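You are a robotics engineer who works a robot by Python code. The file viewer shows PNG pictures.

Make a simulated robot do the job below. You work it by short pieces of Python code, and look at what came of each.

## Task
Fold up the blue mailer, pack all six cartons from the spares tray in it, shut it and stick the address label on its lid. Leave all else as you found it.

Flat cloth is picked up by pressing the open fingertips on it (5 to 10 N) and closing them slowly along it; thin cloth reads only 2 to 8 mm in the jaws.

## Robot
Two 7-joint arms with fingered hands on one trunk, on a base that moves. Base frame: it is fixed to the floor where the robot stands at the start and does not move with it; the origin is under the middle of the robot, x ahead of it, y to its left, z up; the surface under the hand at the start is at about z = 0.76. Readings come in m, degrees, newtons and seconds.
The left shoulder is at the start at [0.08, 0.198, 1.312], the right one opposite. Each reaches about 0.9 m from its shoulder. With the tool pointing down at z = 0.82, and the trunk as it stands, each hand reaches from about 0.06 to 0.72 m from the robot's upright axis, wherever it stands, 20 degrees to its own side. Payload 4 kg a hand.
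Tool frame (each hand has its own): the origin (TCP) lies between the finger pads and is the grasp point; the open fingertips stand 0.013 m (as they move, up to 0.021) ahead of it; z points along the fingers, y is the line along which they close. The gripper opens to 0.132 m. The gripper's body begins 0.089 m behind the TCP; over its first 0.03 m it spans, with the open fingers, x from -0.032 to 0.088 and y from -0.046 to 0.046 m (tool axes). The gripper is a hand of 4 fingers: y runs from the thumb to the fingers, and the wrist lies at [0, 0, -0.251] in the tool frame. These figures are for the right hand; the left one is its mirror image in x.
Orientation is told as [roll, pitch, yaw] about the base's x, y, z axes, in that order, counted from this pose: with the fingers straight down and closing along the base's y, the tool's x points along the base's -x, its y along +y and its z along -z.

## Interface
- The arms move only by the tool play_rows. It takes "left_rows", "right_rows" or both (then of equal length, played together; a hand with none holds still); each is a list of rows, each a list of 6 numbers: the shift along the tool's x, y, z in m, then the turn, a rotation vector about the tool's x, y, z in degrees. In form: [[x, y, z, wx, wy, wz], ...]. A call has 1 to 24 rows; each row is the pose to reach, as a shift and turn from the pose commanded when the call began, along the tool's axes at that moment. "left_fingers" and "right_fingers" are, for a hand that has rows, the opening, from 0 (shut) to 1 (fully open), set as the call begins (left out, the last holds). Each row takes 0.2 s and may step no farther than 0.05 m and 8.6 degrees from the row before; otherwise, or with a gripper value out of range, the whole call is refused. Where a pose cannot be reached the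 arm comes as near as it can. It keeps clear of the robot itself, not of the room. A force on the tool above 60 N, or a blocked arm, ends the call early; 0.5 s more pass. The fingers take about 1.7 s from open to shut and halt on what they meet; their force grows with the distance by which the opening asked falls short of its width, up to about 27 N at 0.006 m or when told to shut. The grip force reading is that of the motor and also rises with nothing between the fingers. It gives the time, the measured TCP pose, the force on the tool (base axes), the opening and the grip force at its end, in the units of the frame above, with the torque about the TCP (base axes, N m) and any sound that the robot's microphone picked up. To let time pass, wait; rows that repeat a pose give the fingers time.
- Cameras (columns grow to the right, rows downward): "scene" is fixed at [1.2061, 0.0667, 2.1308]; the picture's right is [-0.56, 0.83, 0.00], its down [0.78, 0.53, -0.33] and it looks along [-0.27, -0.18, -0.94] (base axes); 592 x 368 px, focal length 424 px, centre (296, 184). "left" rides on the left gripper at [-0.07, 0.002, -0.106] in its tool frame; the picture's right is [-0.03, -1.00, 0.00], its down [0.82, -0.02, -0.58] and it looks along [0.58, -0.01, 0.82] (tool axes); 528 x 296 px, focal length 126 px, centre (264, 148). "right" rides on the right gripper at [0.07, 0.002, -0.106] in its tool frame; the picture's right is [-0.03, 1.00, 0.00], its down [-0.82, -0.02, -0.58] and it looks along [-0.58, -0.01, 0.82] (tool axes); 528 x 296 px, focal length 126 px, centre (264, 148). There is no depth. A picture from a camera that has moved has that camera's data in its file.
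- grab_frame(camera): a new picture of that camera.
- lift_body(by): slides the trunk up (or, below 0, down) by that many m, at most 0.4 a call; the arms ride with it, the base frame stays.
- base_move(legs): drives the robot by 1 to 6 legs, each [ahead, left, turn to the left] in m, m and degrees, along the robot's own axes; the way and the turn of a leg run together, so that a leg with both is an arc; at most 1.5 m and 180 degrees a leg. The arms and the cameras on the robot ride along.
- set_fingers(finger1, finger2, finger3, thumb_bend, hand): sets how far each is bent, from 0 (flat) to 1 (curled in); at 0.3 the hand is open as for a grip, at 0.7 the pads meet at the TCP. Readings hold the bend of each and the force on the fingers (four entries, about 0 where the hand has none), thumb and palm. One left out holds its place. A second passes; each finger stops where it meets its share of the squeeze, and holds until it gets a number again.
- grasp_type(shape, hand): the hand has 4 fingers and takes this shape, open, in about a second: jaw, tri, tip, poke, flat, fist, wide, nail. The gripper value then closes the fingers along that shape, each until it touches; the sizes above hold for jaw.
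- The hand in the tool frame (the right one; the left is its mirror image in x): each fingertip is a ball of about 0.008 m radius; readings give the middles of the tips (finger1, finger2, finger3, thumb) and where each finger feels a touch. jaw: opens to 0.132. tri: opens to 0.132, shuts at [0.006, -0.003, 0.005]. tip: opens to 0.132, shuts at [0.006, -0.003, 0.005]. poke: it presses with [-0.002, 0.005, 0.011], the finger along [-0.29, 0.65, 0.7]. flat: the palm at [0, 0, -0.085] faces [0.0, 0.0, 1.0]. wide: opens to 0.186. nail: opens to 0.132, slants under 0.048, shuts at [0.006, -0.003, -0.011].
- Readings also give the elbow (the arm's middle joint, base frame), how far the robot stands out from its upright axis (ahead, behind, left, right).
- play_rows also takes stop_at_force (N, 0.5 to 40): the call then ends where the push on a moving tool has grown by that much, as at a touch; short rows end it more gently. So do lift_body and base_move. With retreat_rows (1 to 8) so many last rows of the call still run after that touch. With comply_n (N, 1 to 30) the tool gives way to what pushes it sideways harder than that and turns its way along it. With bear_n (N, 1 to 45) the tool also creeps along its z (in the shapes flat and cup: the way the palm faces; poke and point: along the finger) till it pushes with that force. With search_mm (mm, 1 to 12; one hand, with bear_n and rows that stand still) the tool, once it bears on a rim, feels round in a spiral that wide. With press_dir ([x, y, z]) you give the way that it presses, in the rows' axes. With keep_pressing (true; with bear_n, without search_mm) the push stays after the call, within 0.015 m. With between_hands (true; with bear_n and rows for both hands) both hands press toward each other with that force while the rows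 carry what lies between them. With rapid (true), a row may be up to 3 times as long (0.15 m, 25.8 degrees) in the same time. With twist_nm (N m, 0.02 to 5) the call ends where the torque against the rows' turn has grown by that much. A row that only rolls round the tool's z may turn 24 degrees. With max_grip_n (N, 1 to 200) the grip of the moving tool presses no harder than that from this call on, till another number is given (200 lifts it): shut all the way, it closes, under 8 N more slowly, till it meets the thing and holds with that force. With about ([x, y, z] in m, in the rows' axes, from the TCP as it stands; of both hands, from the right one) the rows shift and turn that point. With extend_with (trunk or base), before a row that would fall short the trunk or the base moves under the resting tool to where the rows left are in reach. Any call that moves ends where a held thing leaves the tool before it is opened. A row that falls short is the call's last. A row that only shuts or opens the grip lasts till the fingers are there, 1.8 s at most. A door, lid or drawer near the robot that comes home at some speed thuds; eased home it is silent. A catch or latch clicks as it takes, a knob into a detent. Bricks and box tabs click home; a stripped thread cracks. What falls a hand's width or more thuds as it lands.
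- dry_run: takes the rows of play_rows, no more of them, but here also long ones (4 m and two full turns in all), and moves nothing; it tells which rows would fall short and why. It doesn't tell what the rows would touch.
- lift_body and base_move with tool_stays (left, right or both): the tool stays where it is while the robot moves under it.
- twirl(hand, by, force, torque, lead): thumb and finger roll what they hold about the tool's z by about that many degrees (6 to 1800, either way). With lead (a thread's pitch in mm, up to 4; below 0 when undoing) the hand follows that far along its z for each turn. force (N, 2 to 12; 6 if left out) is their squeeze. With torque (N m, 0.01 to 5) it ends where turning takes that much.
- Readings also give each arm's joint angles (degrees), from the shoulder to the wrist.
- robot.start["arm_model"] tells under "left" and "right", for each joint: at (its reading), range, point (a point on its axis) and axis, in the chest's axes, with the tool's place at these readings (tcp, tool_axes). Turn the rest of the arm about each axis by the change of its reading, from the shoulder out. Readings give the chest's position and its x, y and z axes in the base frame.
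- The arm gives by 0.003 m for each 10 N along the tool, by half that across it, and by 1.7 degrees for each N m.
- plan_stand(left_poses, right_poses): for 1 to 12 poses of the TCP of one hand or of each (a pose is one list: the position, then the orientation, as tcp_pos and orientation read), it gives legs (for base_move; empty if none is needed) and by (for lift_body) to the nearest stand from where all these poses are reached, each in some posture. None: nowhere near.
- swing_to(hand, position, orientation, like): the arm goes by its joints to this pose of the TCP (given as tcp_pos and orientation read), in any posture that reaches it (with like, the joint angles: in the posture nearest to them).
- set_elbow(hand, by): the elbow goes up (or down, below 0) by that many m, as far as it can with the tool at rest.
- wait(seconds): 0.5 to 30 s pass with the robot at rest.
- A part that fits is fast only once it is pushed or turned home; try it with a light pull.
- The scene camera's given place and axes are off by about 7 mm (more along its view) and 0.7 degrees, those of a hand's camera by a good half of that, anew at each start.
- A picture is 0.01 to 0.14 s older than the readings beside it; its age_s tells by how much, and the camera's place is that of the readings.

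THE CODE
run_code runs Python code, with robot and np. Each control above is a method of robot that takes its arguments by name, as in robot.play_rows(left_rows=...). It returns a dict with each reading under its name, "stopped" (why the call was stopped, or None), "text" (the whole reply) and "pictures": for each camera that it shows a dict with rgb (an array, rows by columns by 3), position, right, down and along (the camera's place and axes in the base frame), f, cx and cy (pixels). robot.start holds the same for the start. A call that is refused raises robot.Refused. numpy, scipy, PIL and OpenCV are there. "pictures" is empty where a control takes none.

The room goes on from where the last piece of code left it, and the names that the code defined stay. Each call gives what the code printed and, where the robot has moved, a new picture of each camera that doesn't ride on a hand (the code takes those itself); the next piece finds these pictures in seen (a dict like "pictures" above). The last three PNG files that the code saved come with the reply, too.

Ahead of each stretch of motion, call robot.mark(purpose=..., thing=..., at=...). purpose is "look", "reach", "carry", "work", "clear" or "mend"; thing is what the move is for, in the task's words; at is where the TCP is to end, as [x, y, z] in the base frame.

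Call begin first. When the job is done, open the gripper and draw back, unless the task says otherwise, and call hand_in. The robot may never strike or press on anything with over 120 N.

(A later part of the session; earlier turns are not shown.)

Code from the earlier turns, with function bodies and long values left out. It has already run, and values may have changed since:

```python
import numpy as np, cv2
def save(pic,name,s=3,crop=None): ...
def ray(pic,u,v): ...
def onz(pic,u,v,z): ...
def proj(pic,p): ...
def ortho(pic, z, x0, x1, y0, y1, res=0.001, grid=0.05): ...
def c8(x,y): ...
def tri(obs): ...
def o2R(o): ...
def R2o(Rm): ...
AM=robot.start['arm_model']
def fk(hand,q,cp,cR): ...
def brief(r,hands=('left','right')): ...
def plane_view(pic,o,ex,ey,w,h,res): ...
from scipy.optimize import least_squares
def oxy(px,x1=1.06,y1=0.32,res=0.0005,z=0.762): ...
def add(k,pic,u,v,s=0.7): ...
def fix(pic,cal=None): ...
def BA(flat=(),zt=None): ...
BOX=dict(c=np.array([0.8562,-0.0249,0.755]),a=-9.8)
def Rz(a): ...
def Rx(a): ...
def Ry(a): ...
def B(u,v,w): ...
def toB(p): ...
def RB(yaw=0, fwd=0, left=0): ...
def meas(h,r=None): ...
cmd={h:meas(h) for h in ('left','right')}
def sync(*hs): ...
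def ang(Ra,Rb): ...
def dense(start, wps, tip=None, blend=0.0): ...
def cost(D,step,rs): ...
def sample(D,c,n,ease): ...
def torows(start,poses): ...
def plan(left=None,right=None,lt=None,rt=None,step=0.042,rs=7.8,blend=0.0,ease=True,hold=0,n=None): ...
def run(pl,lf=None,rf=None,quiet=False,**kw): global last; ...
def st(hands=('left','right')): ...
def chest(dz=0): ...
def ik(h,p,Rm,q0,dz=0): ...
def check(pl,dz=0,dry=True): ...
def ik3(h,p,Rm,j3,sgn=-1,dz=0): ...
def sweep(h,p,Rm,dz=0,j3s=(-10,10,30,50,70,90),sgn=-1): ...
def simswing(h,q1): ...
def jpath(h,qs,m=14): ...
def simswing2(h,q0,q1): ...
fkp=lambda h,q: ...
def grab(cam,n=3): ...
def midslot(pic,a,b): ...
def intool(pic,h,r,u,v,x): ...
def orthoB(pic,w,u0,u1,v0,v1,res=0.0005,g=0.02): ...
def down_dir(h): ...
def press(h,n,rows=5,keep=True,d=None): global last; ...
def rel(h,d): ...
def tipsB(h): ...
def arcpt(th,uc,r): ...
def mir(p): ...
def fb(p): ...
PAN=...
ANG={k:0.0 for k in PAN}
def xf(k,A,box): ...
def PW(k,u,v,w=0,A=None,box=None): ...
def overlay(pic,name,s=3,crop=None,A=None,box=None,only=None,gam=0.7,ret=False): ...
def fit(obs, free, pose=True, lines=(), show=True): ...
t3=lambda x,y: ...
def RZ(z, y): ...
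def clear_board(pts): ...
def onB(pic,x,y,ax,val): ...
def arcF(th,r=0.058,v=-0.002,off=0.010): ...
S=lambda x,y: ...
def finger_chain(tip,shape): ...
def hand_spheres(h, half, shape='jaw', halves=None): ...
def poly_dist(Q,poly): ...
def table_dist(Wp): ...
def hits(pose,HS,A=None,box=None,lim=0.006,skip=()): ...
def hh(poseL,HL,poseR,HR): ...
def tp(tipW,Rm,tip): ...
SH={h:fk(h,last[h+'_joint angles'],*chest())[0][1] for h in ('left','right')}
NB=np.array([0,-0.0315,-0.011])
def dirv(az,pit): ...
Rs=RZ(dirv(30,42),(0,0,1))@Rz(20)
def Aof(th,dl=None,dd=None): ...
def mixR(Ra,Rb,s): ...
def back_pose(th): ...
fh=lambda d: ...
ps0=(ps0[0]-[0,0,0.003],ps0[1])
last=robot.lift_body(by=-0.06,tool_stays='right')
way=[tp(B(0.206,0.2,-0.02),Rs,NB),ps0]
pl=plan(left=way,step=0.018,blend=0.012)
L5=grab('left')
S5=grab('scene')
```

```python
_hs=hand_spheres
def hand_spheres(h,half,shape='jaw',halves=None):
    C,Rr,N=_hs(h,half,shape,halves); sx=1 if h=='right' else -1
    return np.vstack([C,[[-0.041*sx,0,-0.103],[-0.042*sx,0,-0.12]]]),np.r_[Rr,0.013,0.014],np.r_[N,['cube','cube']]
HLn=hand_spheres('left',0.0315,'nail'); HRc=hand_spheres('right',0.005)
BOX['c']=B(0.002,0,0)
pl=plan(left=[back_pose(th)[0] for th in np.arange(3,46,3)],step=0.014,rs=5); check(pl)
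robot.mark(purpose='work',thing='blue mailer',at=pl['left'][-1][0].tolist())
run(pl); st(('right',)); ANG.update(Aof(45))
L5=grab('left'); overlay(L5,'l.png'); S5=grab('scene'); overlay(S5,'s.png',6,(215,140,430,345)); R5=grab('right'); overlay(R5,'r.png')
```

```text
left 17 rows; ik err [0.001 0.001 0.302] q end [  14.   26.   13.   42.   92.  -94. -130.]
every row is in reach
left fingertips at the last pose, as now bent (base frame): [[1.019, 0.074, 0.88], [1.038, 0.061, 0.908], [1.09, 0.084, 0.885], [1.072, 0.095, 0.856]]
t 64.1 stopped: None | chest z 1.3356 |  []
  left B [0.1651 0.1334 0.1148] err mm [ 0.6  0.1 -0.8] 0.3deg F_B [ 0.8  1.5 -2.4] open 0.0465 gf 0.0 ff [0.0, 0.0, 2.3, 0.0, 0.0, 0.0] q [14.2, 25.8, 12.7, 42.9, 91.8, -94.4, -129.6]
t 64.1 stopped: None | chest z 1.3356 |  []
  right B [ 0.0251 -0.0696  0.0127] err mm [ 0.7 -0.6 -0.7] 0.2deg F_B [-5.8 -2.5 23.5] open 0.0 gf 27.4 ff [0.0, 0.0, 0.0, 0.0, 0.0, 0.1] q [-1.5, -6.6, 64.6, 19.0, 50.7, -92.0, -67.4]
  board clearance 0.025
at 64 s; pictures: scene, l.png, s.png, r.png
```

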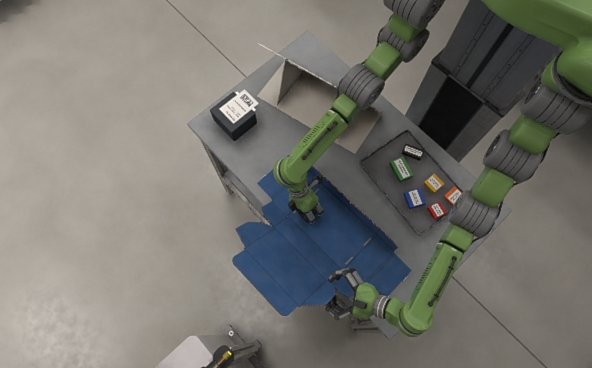

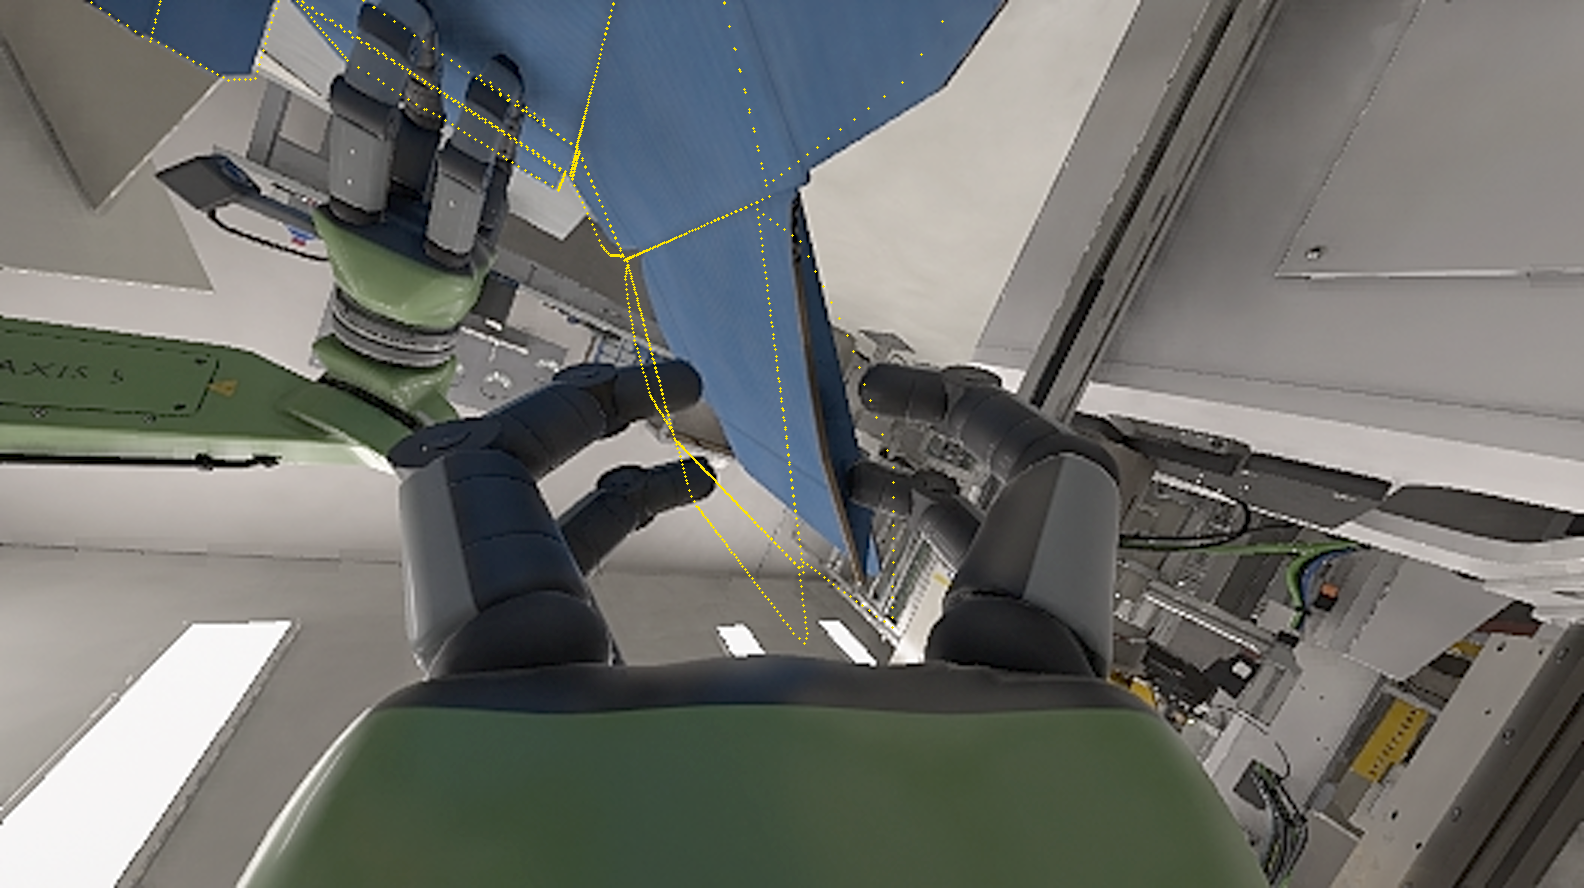

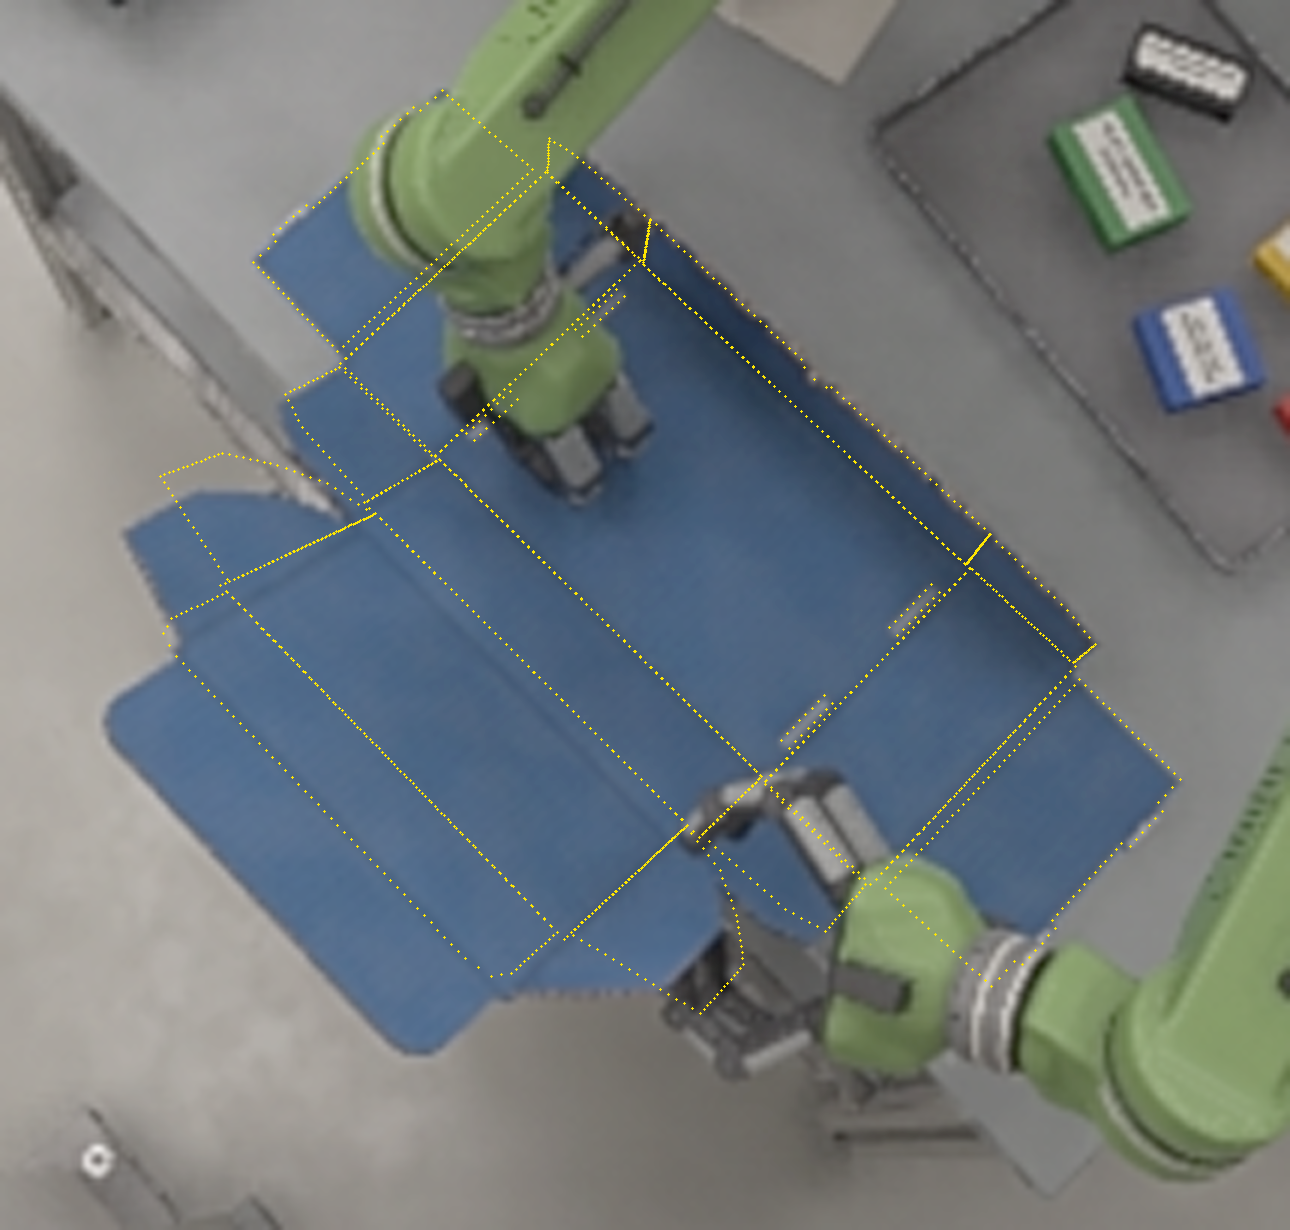

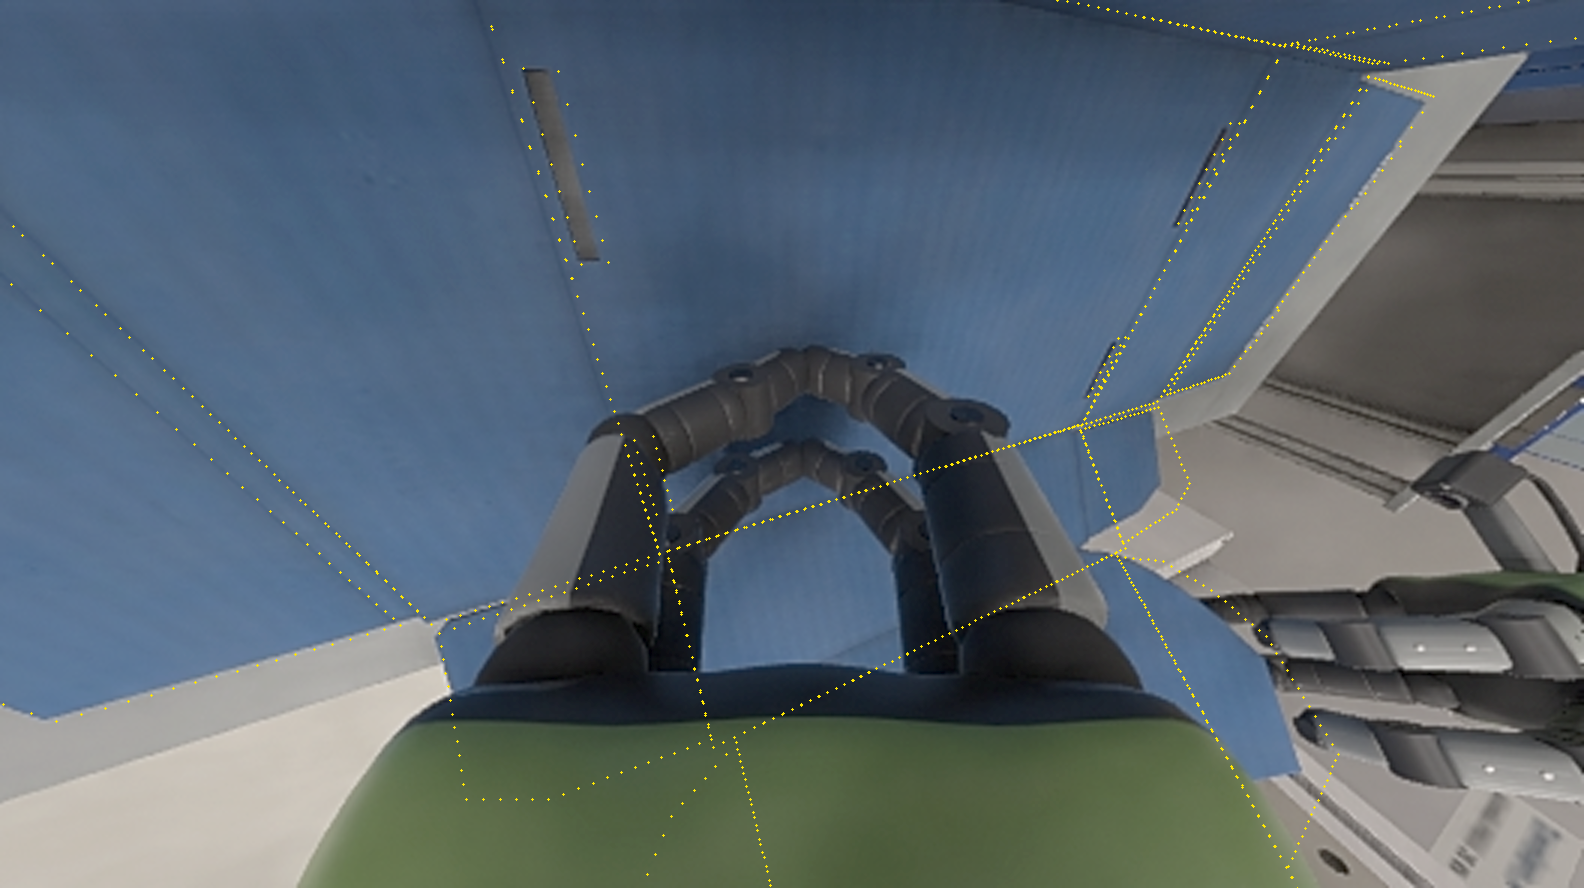

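```python
fit([(S5,S(1179,778),'CL',-75.5,281),(S5,S(254,262),'CR',75.5,-281),(S5,S(123,534),'dR',288,-181),(S5,S(276,406),'eKR',139,-200),(S5,S(176,660),'lid',318,-111),(S5,S(492,998),'lid',318,111),
 (R5,t3(1158,481),'eKL',139,200),(R5,t3(1298,771),'dL',288,181),(R5,t3(1262,660),'dL',228,181),(R5,t3(536,70),'base',-60,-120),(R5,t3(589,259),'base',-26,-120),(R5,t3(42,720),'CR',75.5,-281),(L5,t3(808,170),'K',156,123),(L5,t3(945,86),'eKL',150,178),(L5,t3(862,580),'dL',288,181)],['K','lid','dL'])
overlay(L5,'l.png'); overlay(S5,'s.png',6,(215,140,430,345))
Rd,td=xf('dL',ANG,BOX); p,Rm=meas('left'); print([(Rd.T@(p+Rm@np.array(t)-td)).round(4) for t in last['left_fingertips']])
```

```text
box [ 0.8682 -0.0305  0.7615] -11.84 {'K': np.float64(31.9), 'lid': np.float64(8.9), 'dL': np.float64(44.2)} res [-0.6  0.6 -0.2 -0.6 -1.1 -0.2 -0.3 -0.1 -0.7 -0.6 -0.1 -0.2  1.   1.9  0.3  1.2  0.8  0.9 -0.7 -0.9 -0.1  1.3 -1.2  1.2  0.3  2.5  2.  -2.5  1.7  1.2]
[array([0.1924, 0.178 , 0.0383]), array([0.2268, 0.1758, 0.0495]), array([ 0.2462,  0.167 , -0.0062]), array([ 0.2125,  0.1662, -0.0195])]
at 64 s; pictures: l.png, s.png
```

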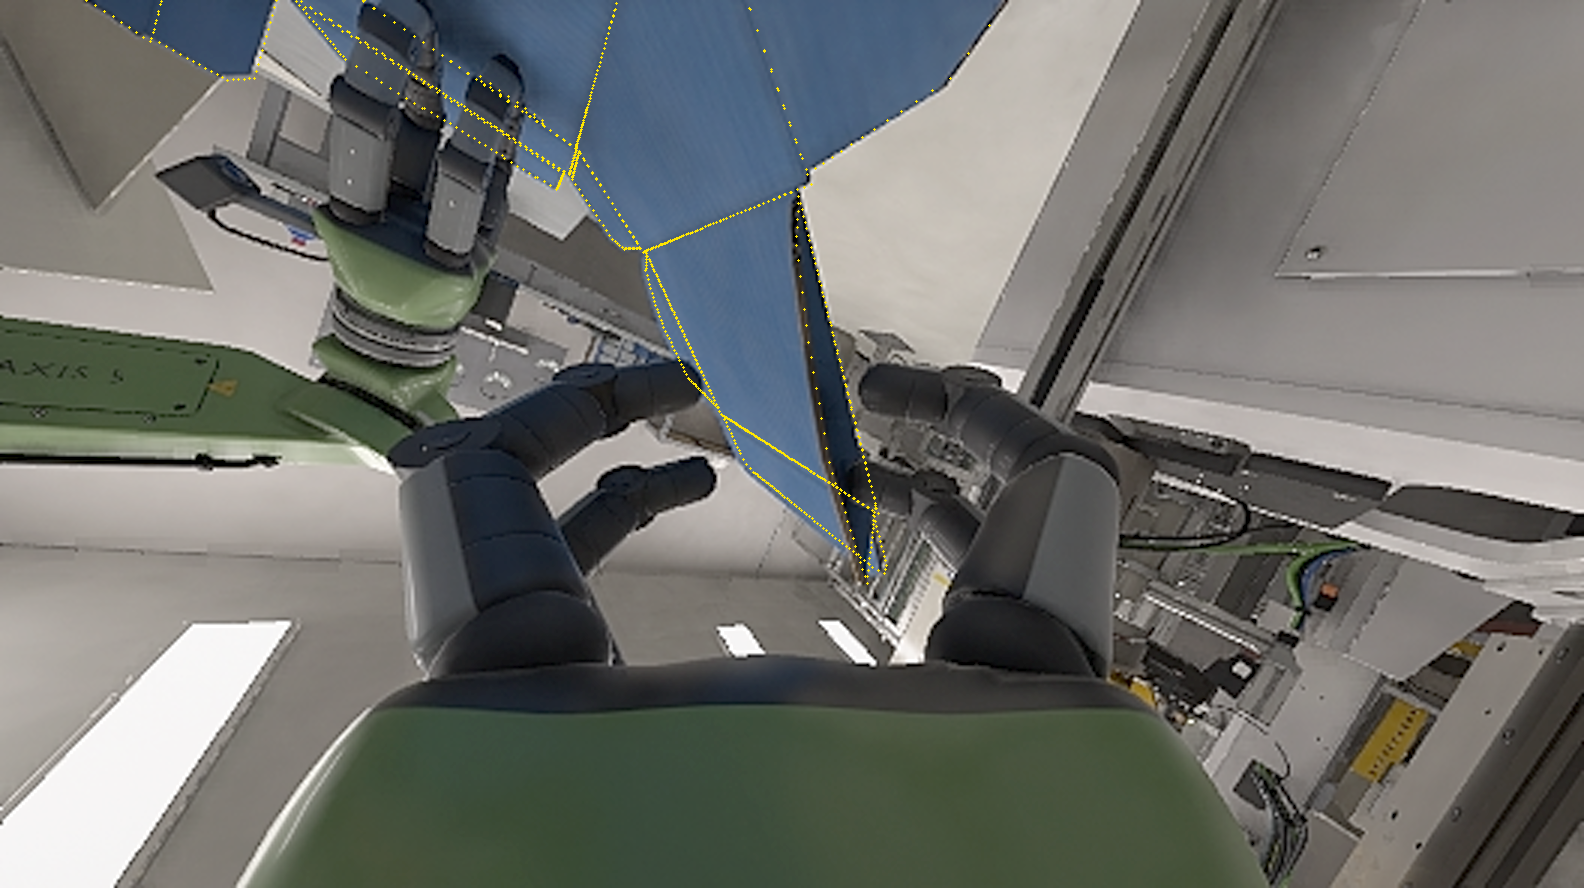

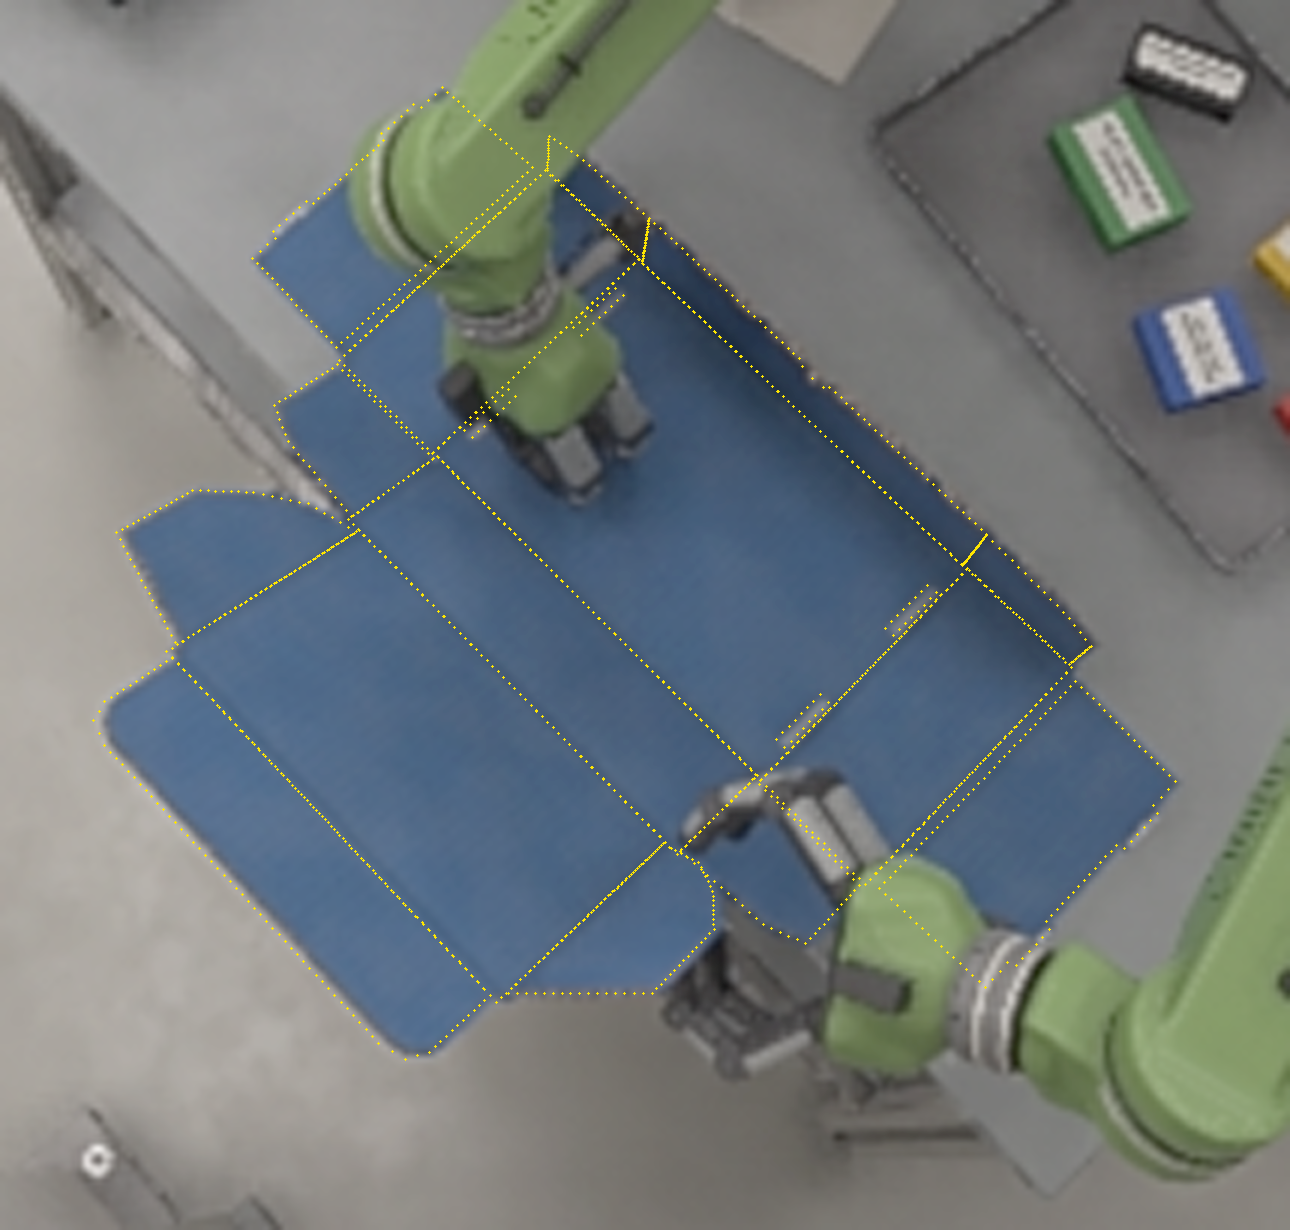

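```python
def Aof(th,dd=25):
    A=dict(ANG); A['K']=th; A['lid']=np.interp(th,[30,60,110,135],[7,5,5,7]); A['dL']=dd; return A
def back2(th,uf=207,vf=120,half=0.0315,dd=25,rr=None,rn=None):
    A=Aof(th,dd); Rk,t=xf('lid',A,BOX)
    rr=np.interp(th,[40,88,135],[-0.1,-0.45,-0.42]) if rr is None else rr; rn=np.interp(th,[40,88,135],[-0.6,-0.3,0.05]) if rn is None else rn
    z=np.array([rr,-1,rn]); z/=np.linalg.norm(z); y=np.array([0,0,1.])-z*z[2]; y/=np.linalg.norm(y); Rm=Rk@np.stack([np.cross(y,z),y,z],1)
    return tp(PW('lid',uf,vf,-11,A),Rm,[0,-half,-0.011]),A
Rk,t=xf('lid',ANG,BOX); print('now, in lid frame: z',(Rk.T@cmd['left'][1][:,2]).round(2),'y',(Rk.T@cmd['left'][1][:,1]).round(2),'tips',(Rk.T@(cmd['left'][0]+cmd['left'][1]@NB-t)).round(3))
q=np.array(last['left_joint angles'])
for th in (45,55,65,75,85,100,115,125,135):
    ps,A=back2(th); w=ps[0]-0.251*ps[1][:,2]; hz=np.linalg.norm((w-SH['left'])[:2]); q,ep,er=ik('left',*ps,q,0 if th<90 else 0.05)
    print(th,toB(ps[0]).round(3),'max trunk %.3f'%(w[2]+np.sqrt(0.636**2-hz**2)),q.round(0),fh(hits(ps,HLn,A,lim=0.002)),fh(hits(meas('right'),HRc,A,skip=('base','table'),lim=0.008)) if th<95 else '')
for dz in (0.03,0.05,0.07):
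    print(dz); sweep('right',B(0.02,-0.245,0.014),RB(0,0,18),dz,j3s=(40,50,60))
print(fh(hits((B(0.02,-0.245,0.014),RB(0,0,18)),HRc,Aof(135),lim=0.02)))
```

```text
now, in lid frame: z [-0.05 -0.82 -0.57] y [-0.32 -0.53  0.79] tips [0.23  0.162 0.028]
45 [0.156 0.095 0.096] max trunk 1.354 [  11.   30.    7.   36.   96.  -90. -132.] {'lid/f3.tip': 0.5, 'dL/f3.p': -7.6, 'dL/f3.tip': 0.4} {}
55 [0.136 0.097 0.107] max trunk 1.377 [  12.   24.   10.   43.   98.  -95. -137.] {'lid/f3.tip': 0.2, 'dL/f3.p': -6.9, 'dL/f3.tip': 0.2, 'dL/palm': 0.8} {}
65 [0.116 0.098 0.114] max trunk 1.401 [  12.   18.   13.   50.   99.  -99. -143.] {'lid/f3.tip': 0.0, 'dL/f3.p': -4.9, 'dL/f3.tip': 0.1, 'dL/palm': -0.2} {}
75 [0.094 0.1   0.118] max trunk 1.424 [  13.   13.   14.   57.  100. -102. -149.] {'lid/f3.tip': -0.0, 'dL/f3.p': -2.0, 'dL/f3.tip': 0.2, 'dL/palm': -2.7} {}
85 [0.072 0.102 0.118] max trunk 1.447 [  14.    8.   15.   63.  100. -103. -157.] {'lid/f3.tip': -0.0, 'dL/f3.p': 1.3, 'dL/f3.tip': 0.3, 'dL/palm': -5.2} {'lid/cube': 5.1, 'dR/cube': 4.6}
100 [0.04  0.105 0.111] max trunk 1.455 [  16.   17.  -12.   76.  100. -104. -172.] {'lid/f3.tip': -0.0, 'dL/f3.tip': 0.4, 'dL/palm': -2.8, 'dL/cube': -2.7} 
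115 [0.01  0.107 0.097] max trunk 1.449 [  17.   14.  -12.   83.  100. -112. -172.] {'lid/f3.tip': 0.0, 'dL/f3.tip': 0.3, 'dL/palm': -1.1, 'dL/cube': -4.2} 
125 [-0.007  0.109  0.083] max trunk 1.441 [  17.   12.  -12.   87.  100. -117. -172.] {'lid/f3.tip': -0.0, 'eFL/f2.p': -10.2, 'eFL/f2.m': -5.3, 'dL/f3.tip': 0.3, 'dL/palm': 1.9, 'dL/cube': -0.9} 
135 [-0.021  0.111  0.065] max trunk 1.431 [  17.   12.  -12.   90.   99. -123. -172.] {'F/f2.m': -0.1, 'lid/f3.tip': -0.0, 'eFL/f2.p': -13.9, 'eFL/f2.m': -11.4, 'dL/f3.tip': 0.3} 
0.03
   [  19.    5.   40.   34.   49. -103.  -79.] elbow [ 0.569 -0.201  1.107] clear 0.021
   [ 19.   4.  50.  21.  47. -98. -83.] elbow [ 0.576 -0.205  1.129] clear 0.038
   [ 19.   6.  60.   2.  44. -89. -88.] elbow [ 0.59  -0.213  1.163] clear 0.063
0.05
   [ 19.   7.  40.  27.  47. -97. -83.] elbow [ 0.577 -0.206  1.133] clear 0.041
   [ 19.   7.  50.  11.  44. -90. -88.] elbow [ 0.589 -0.213  1.16 ] clear 0.061
0.07
   [ 19.  11.  40.  17.  44. -89. -88.] elbow [ 0.59  -0.214  1.163] clear 0.063
{'eKR/f2.m': 16.6, 'CR/f1.d': 11.7, 'CR/f1.tip': 2.2, 'CR/f2.d': 11.7, 'CR/f2.tip': 2.2, 'CR/f3.m': 8.4, 'CR/f3.d': 3.7, 'CR/f3.tip': -0.9, 'CR/f4.m': 8.4, 'CR/f4.d': 3.7, 'CR/f4.tip': -0.9, 'table/f1.d': 13.8, 'table/f1.tip': 4.3, 'table/f2.d': 13.8, 'table/f2.tip': 4.3, 'table/f3.m': 10.5, 'table/f3.d': 5.8, 'table/f3.tip': 1.2, 'table/f4.m': 10.5, 'table/f4.d': 5.8, 'table/f4.tip': 1.2}
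at 64 s; pictures: none, as the robot has not moved
```

```python
def back3(th,vf=127): return back2(th,uf=np.interp(th,[40,60],[215,207]),vf=vf,dd=30,rr=np.interp(th,[40,85],[-0.08,-0.25]),rn=np.interp(th,[40,85],[-0.6,-0.35]))
way=[back3(40,148)[0],back3(46,135)[0]]+[back3(th)[0] for th in np.arange(52,82,4)]
for th in (52,65,80): ps,A=back3(th); print(th,fh(hits(ps,HLn,A,lim=0.001)))
pl=plan(left=way,step=0.014,rs=5,blend=0.008); check(pl)
robot.mark(purpose='work',thing='blue mailer',at=pl['left'][-1][0].tolist())
run(pl); st(('right',)); ANG.update(Aof(80,30))
L5=grab('left'); overlay(L5,'l.png'); S5=grab('scene'); overlay(S5,'s.png',6,(215,140,430,345)); R5=grab('right'); overlay(R5,'r.png')
```

```text
52 {}
65 {}
80 {}
left 12 rows; ik err [0.003 0.001 0.313] q end [  16.   12.   11.   56.  108. -101. -157.]
every row is in reach
left fingertips at the last pose, as now bent (base frame): [[0.94, 0.067, 0.868], [0.942, 0.058, 0.903], [1.002, 0.066, 0.902], [1.001, 0.075, 0.867]]
t 67.0 stopped: None | chest z 1.3348 |  []
  left B [0.0835 0.1077 0.1207] err mm [-0.5  1.4  0. ] 0.3deg F_B [1.4 0.3 0.1] open 0.0467 gf 0.0 ff [0.0, 0.0, 0.0, 0.0, 0.0, 0.0] q [16.0, 11.6, 12.1, 56.1, 108.4, -101.6, -157.1]
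t 67.0 stopped: None | chest z 1.3348 |  []
  right B [ 0.0252 -0.0679  0.0127] err mm [ 0.9 -0.6 -0.7] 0.2deg F_B [-3.9 -2.  23.5] open 0.0 gf 27.0 ff [0.0, 0.0, 0.1, 0.0, 0.1, 0.0] q [-1.6, -6.4, 64.4, 18.9, 50.7, -92.0, -67.4]
  board clearance 0.024
at 67 s; pictures: scene, l.png, s.png, r.png
```

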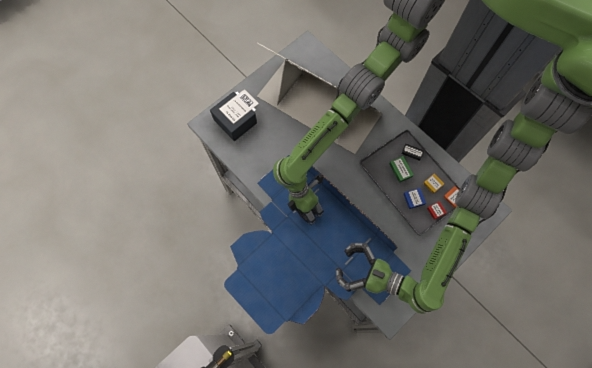

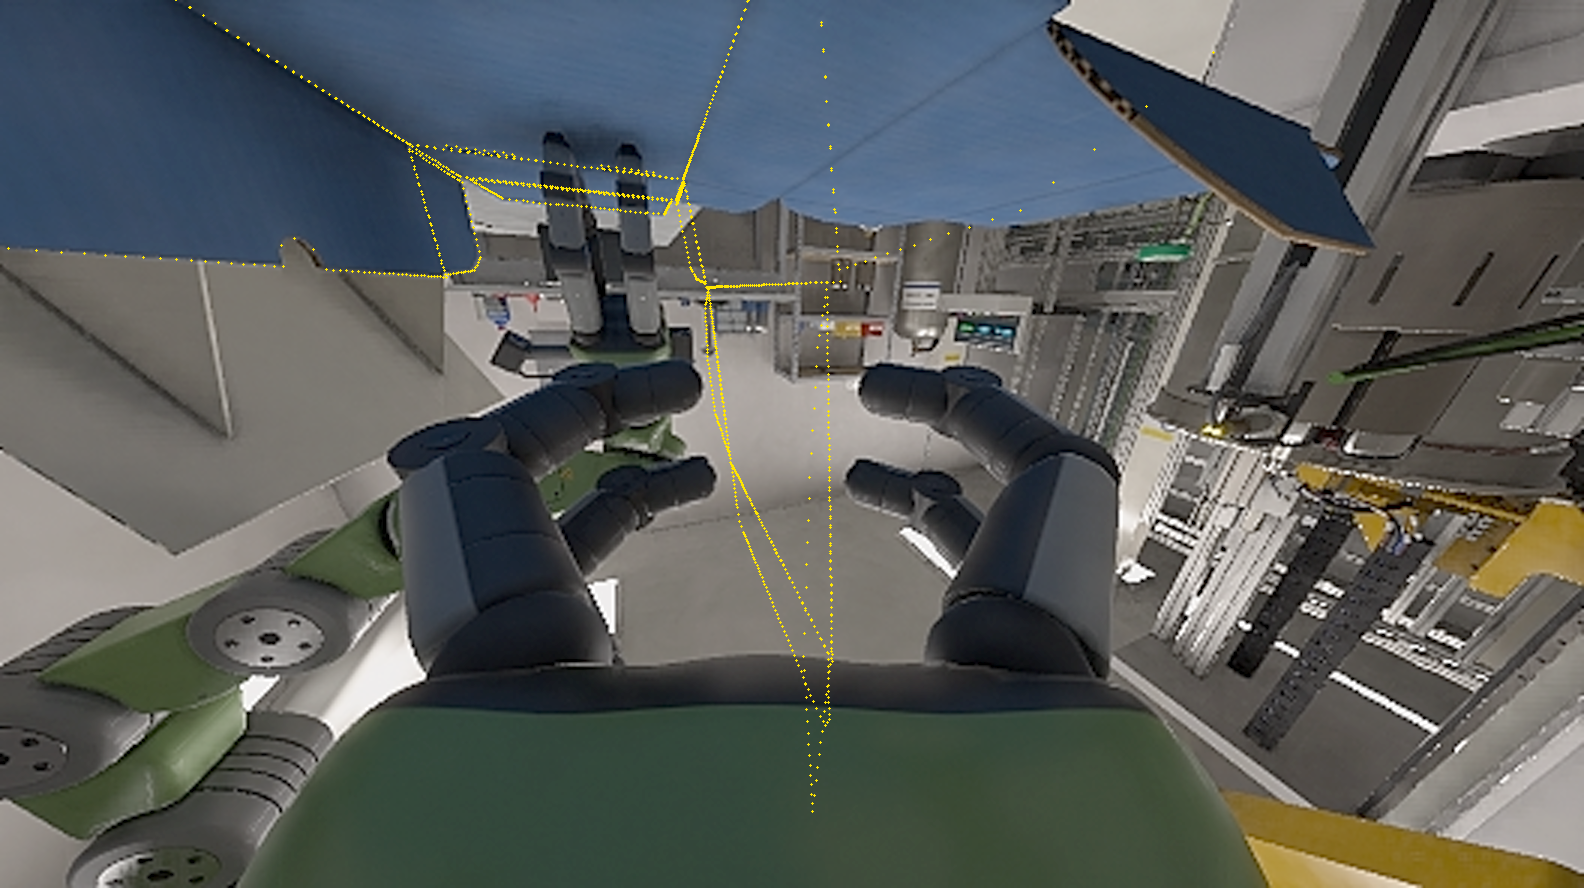

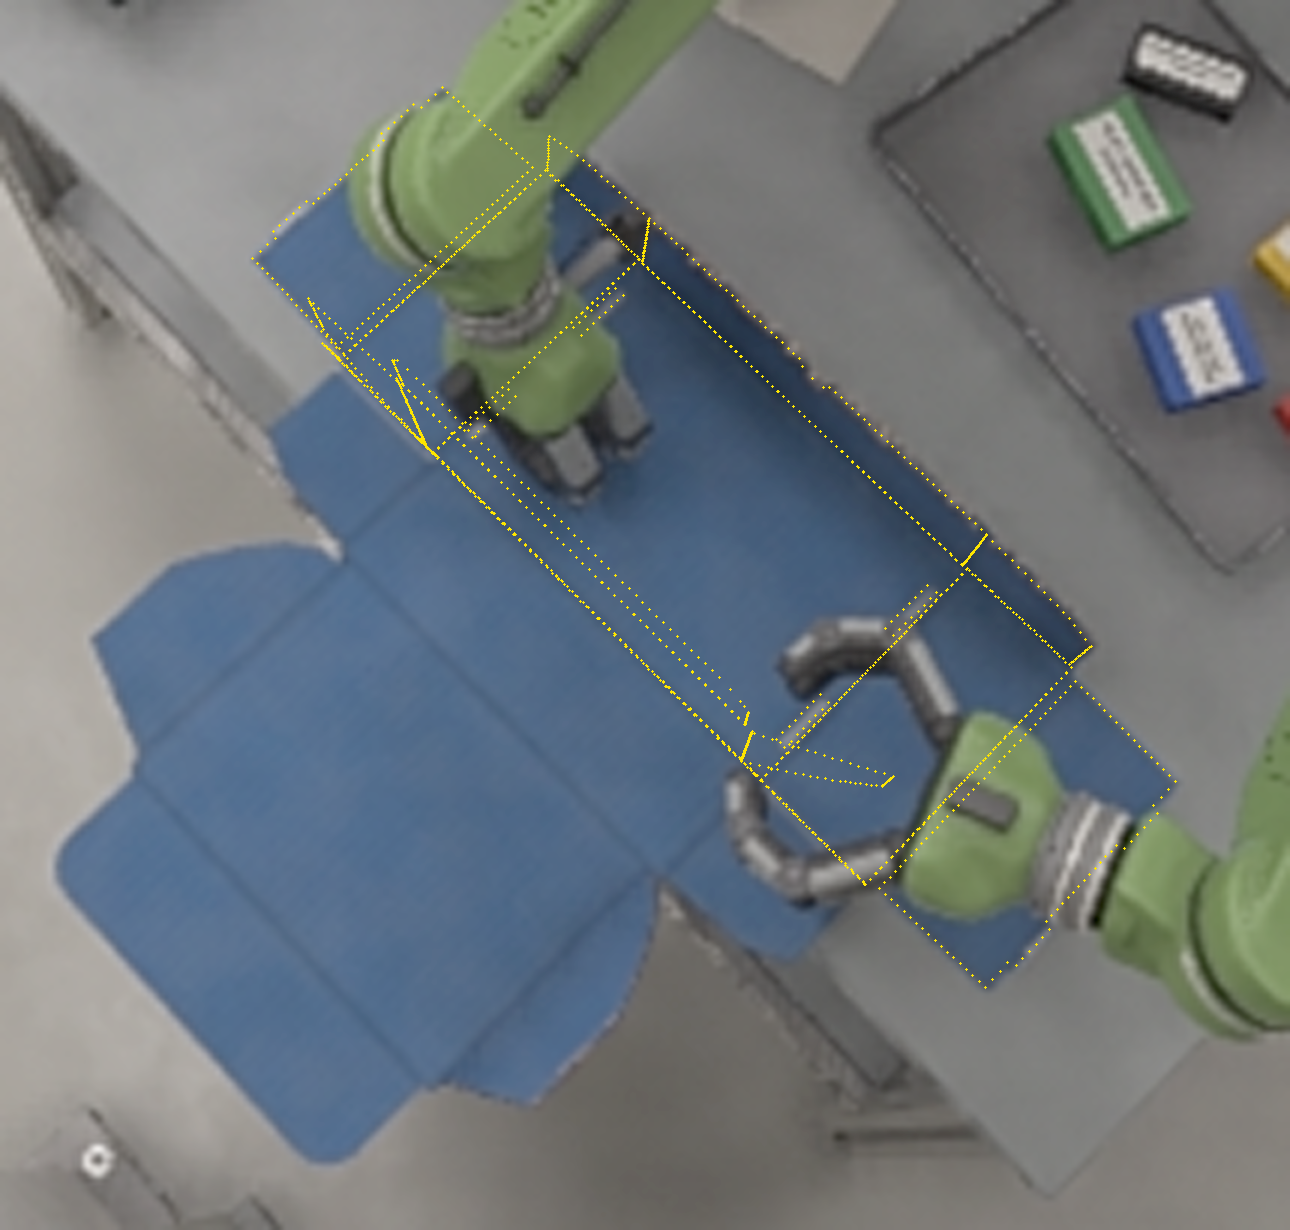

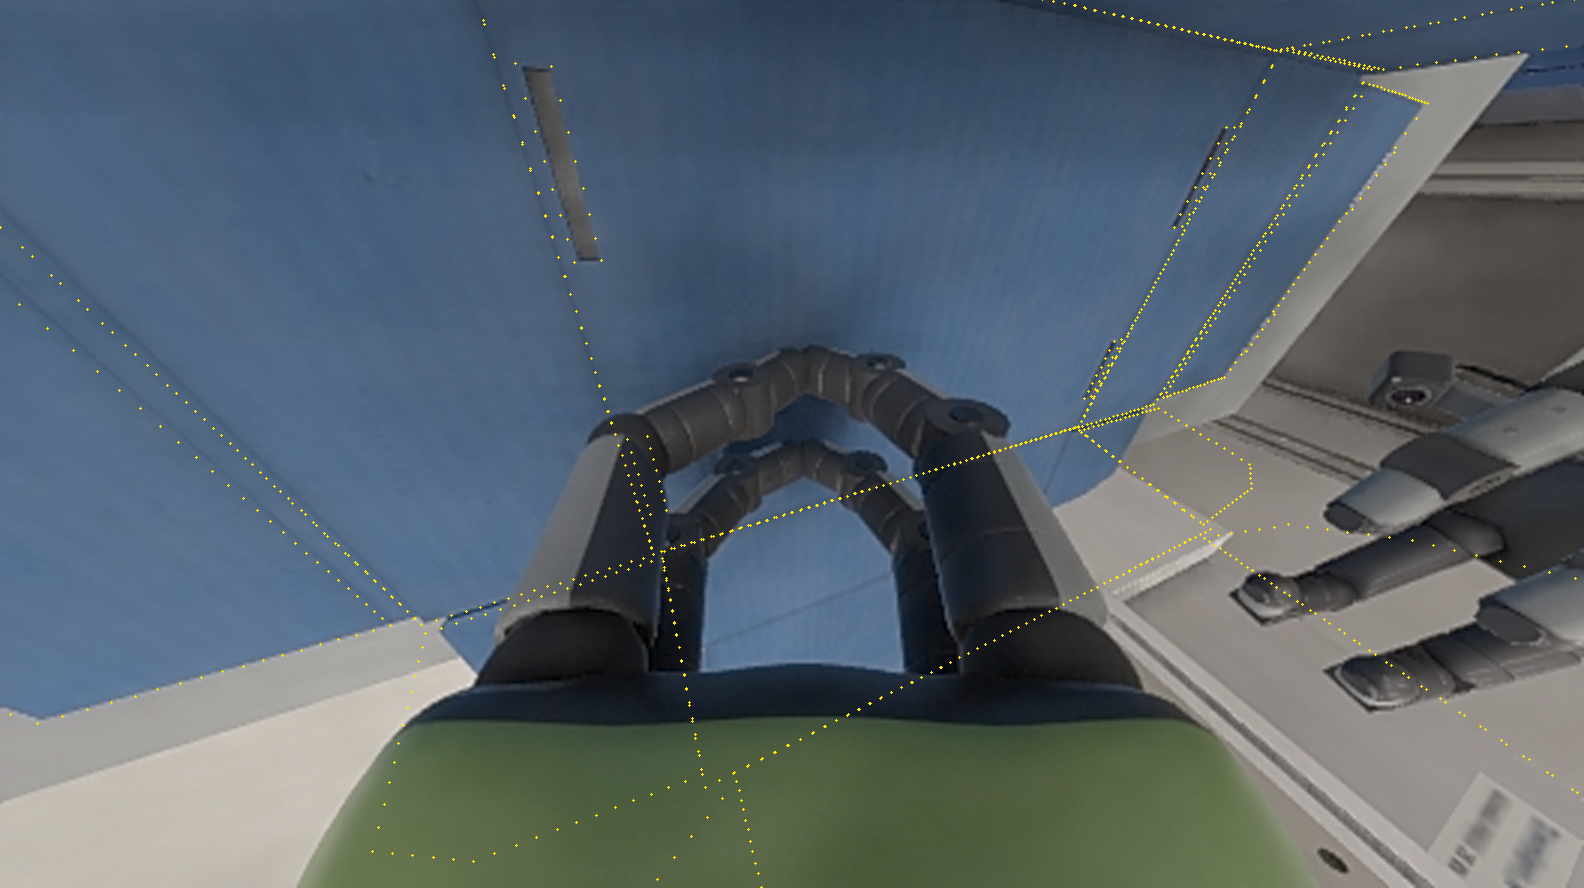

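```python
ANG.update(K=5,lid=0,dL=55)
fit([(S5,S(1179,778),'CL',-75.5,281),(S5,S(254,262),'CR',75.5,-281),(S5,S(91,639),'dR',288,-181),(S5,S(270,430),'eKR',139,-200),(S5,S(134,772),'lid',318,-111),(S5,S(424,1088),'lid',318,111),(S5,S(531,1104),'dL',288,181),(S5,S(793,961),'eKL',139,200),
 (R5,t3(536,70),'base',-60,-120),(R5,t3(589,259),'base',-26,-120),(R5,t3(42,719),'CR',75.5,-281),(L5,t3(1372,247),'dL',288,181),(L5,t3(1285,232),'dL',228,181),(L5,t3(1050,24),'dL',160,114.5),(L5,t3(445,275),'F',-156.5,-123)],['K','lid','dL','F'])
overlay(S5,'s.png',6,(215,140,430,345))
def pen(pose,HS,A,margin,skip=(),soft={}):
    p,Rm=pose; C,Rr,N=HS; Wp=p+C@Rm.T; out=[]
    for k in KEYS:
        if k in skip: continue
        if k=='table': d=table_dist(Wp)-Rr
        else:
            Rk,t=xf(k,A,BOX); d=poly_dist((Wp-t)@Rk,PAN[k][2])-Rr
        m=np.where(np.char.endswith(N,'tip')|np.char.endswith(N,'.d'),soft.get(k,margin),margin)
        out.append(np.maximum(m-d,0)*1000)
    return np.concatenate(out)
def optq(h,q0,tipT,target,HS,A,dz=0,margin=0.004,soft={},wq=0.03,skip=(),extra=None,qref=None):
    rg=np.array(AM[h]['range'],float)+np.array([[6,-6]]*7); rg[3,0]=20; rg[2,0]=0; ch=chest(dz); q0=np.clip(q0,rg[:,0]+.01,rg[:,1]-.01); qref=q0 if qref is None else qref
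    def f(q):
        pts,T=fk(h,q,*ch); ps=(pts[-1],T)
        r=[(pts[-1]+T@tipT-target)*3000,pen(ps,HS,A,margin,skip,soft)*0.5,(q-qref)*wq]
        if h=='right': r.append([max(0,0.035-clear_board(pts))*500])
        if extra: r.append(extra(ps,pts))
        return np.concatenate(r)
    s=least_squares(f,q0,bounds=(rg[:,0],rg[:,1]),max_nfev=40,diff_step=None,x_scale=10.); pts,T=fk(h,s.x,*ch); return s.x,(pts[-1],T),s.cost
KEYS=['base','F','K','lid','tuck','eFL','eKL','dL','AL','CL','table']
A0=dict(ANG)
def Aof(th):
    A=dict(A0); A['K']=th; A['lid']=np.interp(th,[A0['K'],20,60,110,135],[A0['lid'],6,5,5,7]); return A
import time; t0=time.time()
for name,HS,tipT in (('nail thumb',HLn,[-0.018,-0.0315,-0.011]),('nail f3',HLn,[0.018,-0.0315,-0.011]),('asym f3',hand_spheres('left',0,'nail',[0.074,0.074,0.0315,0.0315]),[0.018,-0.0315,-0.011]),('asym thumb',hand_spheres('left',0,'nail',[0.074,0.074,0.0315,0.0315]),[-0.018,-0.0315,-0.011])):
    for uf in (200,220):
        q,ps,c=optq('left',np.array([2,32,9,25,60,-40,-80.]),np.array(tipT),PW('lid',uf,102,-11.5),HS,A0,soft={'lid':0,'dL':0.001},wq=0.01)
        print(name,uf,q.round(0),round(c,1),'err %.1f'%(1000*np.linalg.norm(ps[0]+ps[1]@tipT-PW('lid',uf,102,-11.5))),(ps[1][:,2]@Rz(BOX['a'])).round(2),(ps[1][:,1]@Rz(BOX['a'])).round(2),fh(hits(ps,HS,A0,lim=0.002)))
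print(time.time()-t0)
```

```text
box [ 0.8681 -0.0302  0.7615] -11.73 {'K': np.float64(4.7), 'lid': np.float64(-6.5), 'dL': np.float64(55.3), 'F': np.float64(89.8)} res [-0.4  0.5 -0.2 -0.5 -0.1  0.2 -0.5 -0.1  0.2  0.1  0.  -0.6 -1.7 -0.3 -0.4 -0.3 -0.5 -1.4  0.1  0.9 -0.3  1.3  0.9 -0.4  0.3  2.1  1.3 -0.6 -0.   0.8]
nail thumb 200 [  1.  42.   0.  20.  72. -47. -88.] 4.4 err 0.2 [ 0.53 -0.55 -0.64] [ 0.26 -0.61  0.74] {'lid/f3.tip': -1.3, 'lid/f4.tip': 0.5, 'eKL/f4.p': 0.1, 'dL/f3.tip': -2.1}
nail thumb 220 [  -0.   36.    0.   20.  109.  -35. -129.] 7.1 err 0.3 [ 0.76 -0.5  -0.41] [ 0.11 -0.52  0.85] {'lid/f4.tip': 0.5, 'eKL/f4.p': 1.4, 'dL/f3.tip': -1.4, 'dL/f4.p': -0.9}
nail f3 200 [ -4.  21.  21.  28.  55. -42. -63.] 80.2 err 0.4 [ 0.58 -0.46 -0.67] [ 0.41 -0.55  0.73] {'K/f4.p': -9.9, 'K/f4.m': -2.5, 'lid/f3.tip': 0.5, 'eKL/f3.p': -4.7, 'eKL/f4.p': -3.4, 'dL/f3.p': 0.1}
nail f3 220 [ -1.  33.   0.  26. 102. -37. -94.] 80.9 err 0.5 [ 0.73 -0.54 -0.42] [ 0.4  -0.16  0.9 ] {'K/f4.p': -10.8, 'lid/f3.tip': 0.5, 'lid/f4.p': -5.4, 'lid/f4.tip': -2.4, 'eKL/f3.p': 0.7, 'eKL/f4.p': 2.0, 'dL/f3.p': -0.2, 'dL/f4.p': -0.6}
asym f3 200 [ -4.  21.  21.  28.  55. -42. -63.] 80.2 err 0.4 [ 0.58 -0.46 -0.67] [ 0.41 -0.55  0.73] {'K/f4.p': -9.9, 'K/f4.m': -2.5, 'lid/f3.tip': 0.5, 'eKL/f3.p': -4.7, 'eKL/f4.p': -3.4, 'dL/f3.p': 0.1}
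asym f3 220 [  -0.   40.    0.   20.   72.  -49. -125.] 34.1 err 0.6 [ 0.47 -0.58 -0.66] [-0.29 -0.81  0.5 ] {'lid/f1.tip': 1.1, 'lid/f3.d': 0.4, 'lid/f3.tip': 0.2, 'eKL/f4.p': -3.0, 'dL/f3.p': -5.4, 'dL/f3.d': 1.1}
asym thumb 200 [  1.  42.   0.  20.  72. -47. -88.] 4.4 err 0.2 [ 0.53 -0.55 -0.64] [ 0.26 -0.61  0.74] {'lid/f3.tip': -1.3, 'lid/f4.tip': 0.5, 'eKL/f4.p': 0.1, 'dL/f3.tip': -2.1}
asym thumb 220 [  -0.   36.    0.   20.  109.  -35. -129.] 7.1 err 0.3 [ 0.76 -0.5  -0.41] [ 0.11 -0.52  0.85] {'lid/f4.tip': 0.5, 'eKL/f4.p': 1.4, 'dL/f3.tip': -1.4, 'dL/f4.p': -0.9}
4.089243173599243
at 67 s; pictures: s.png
```

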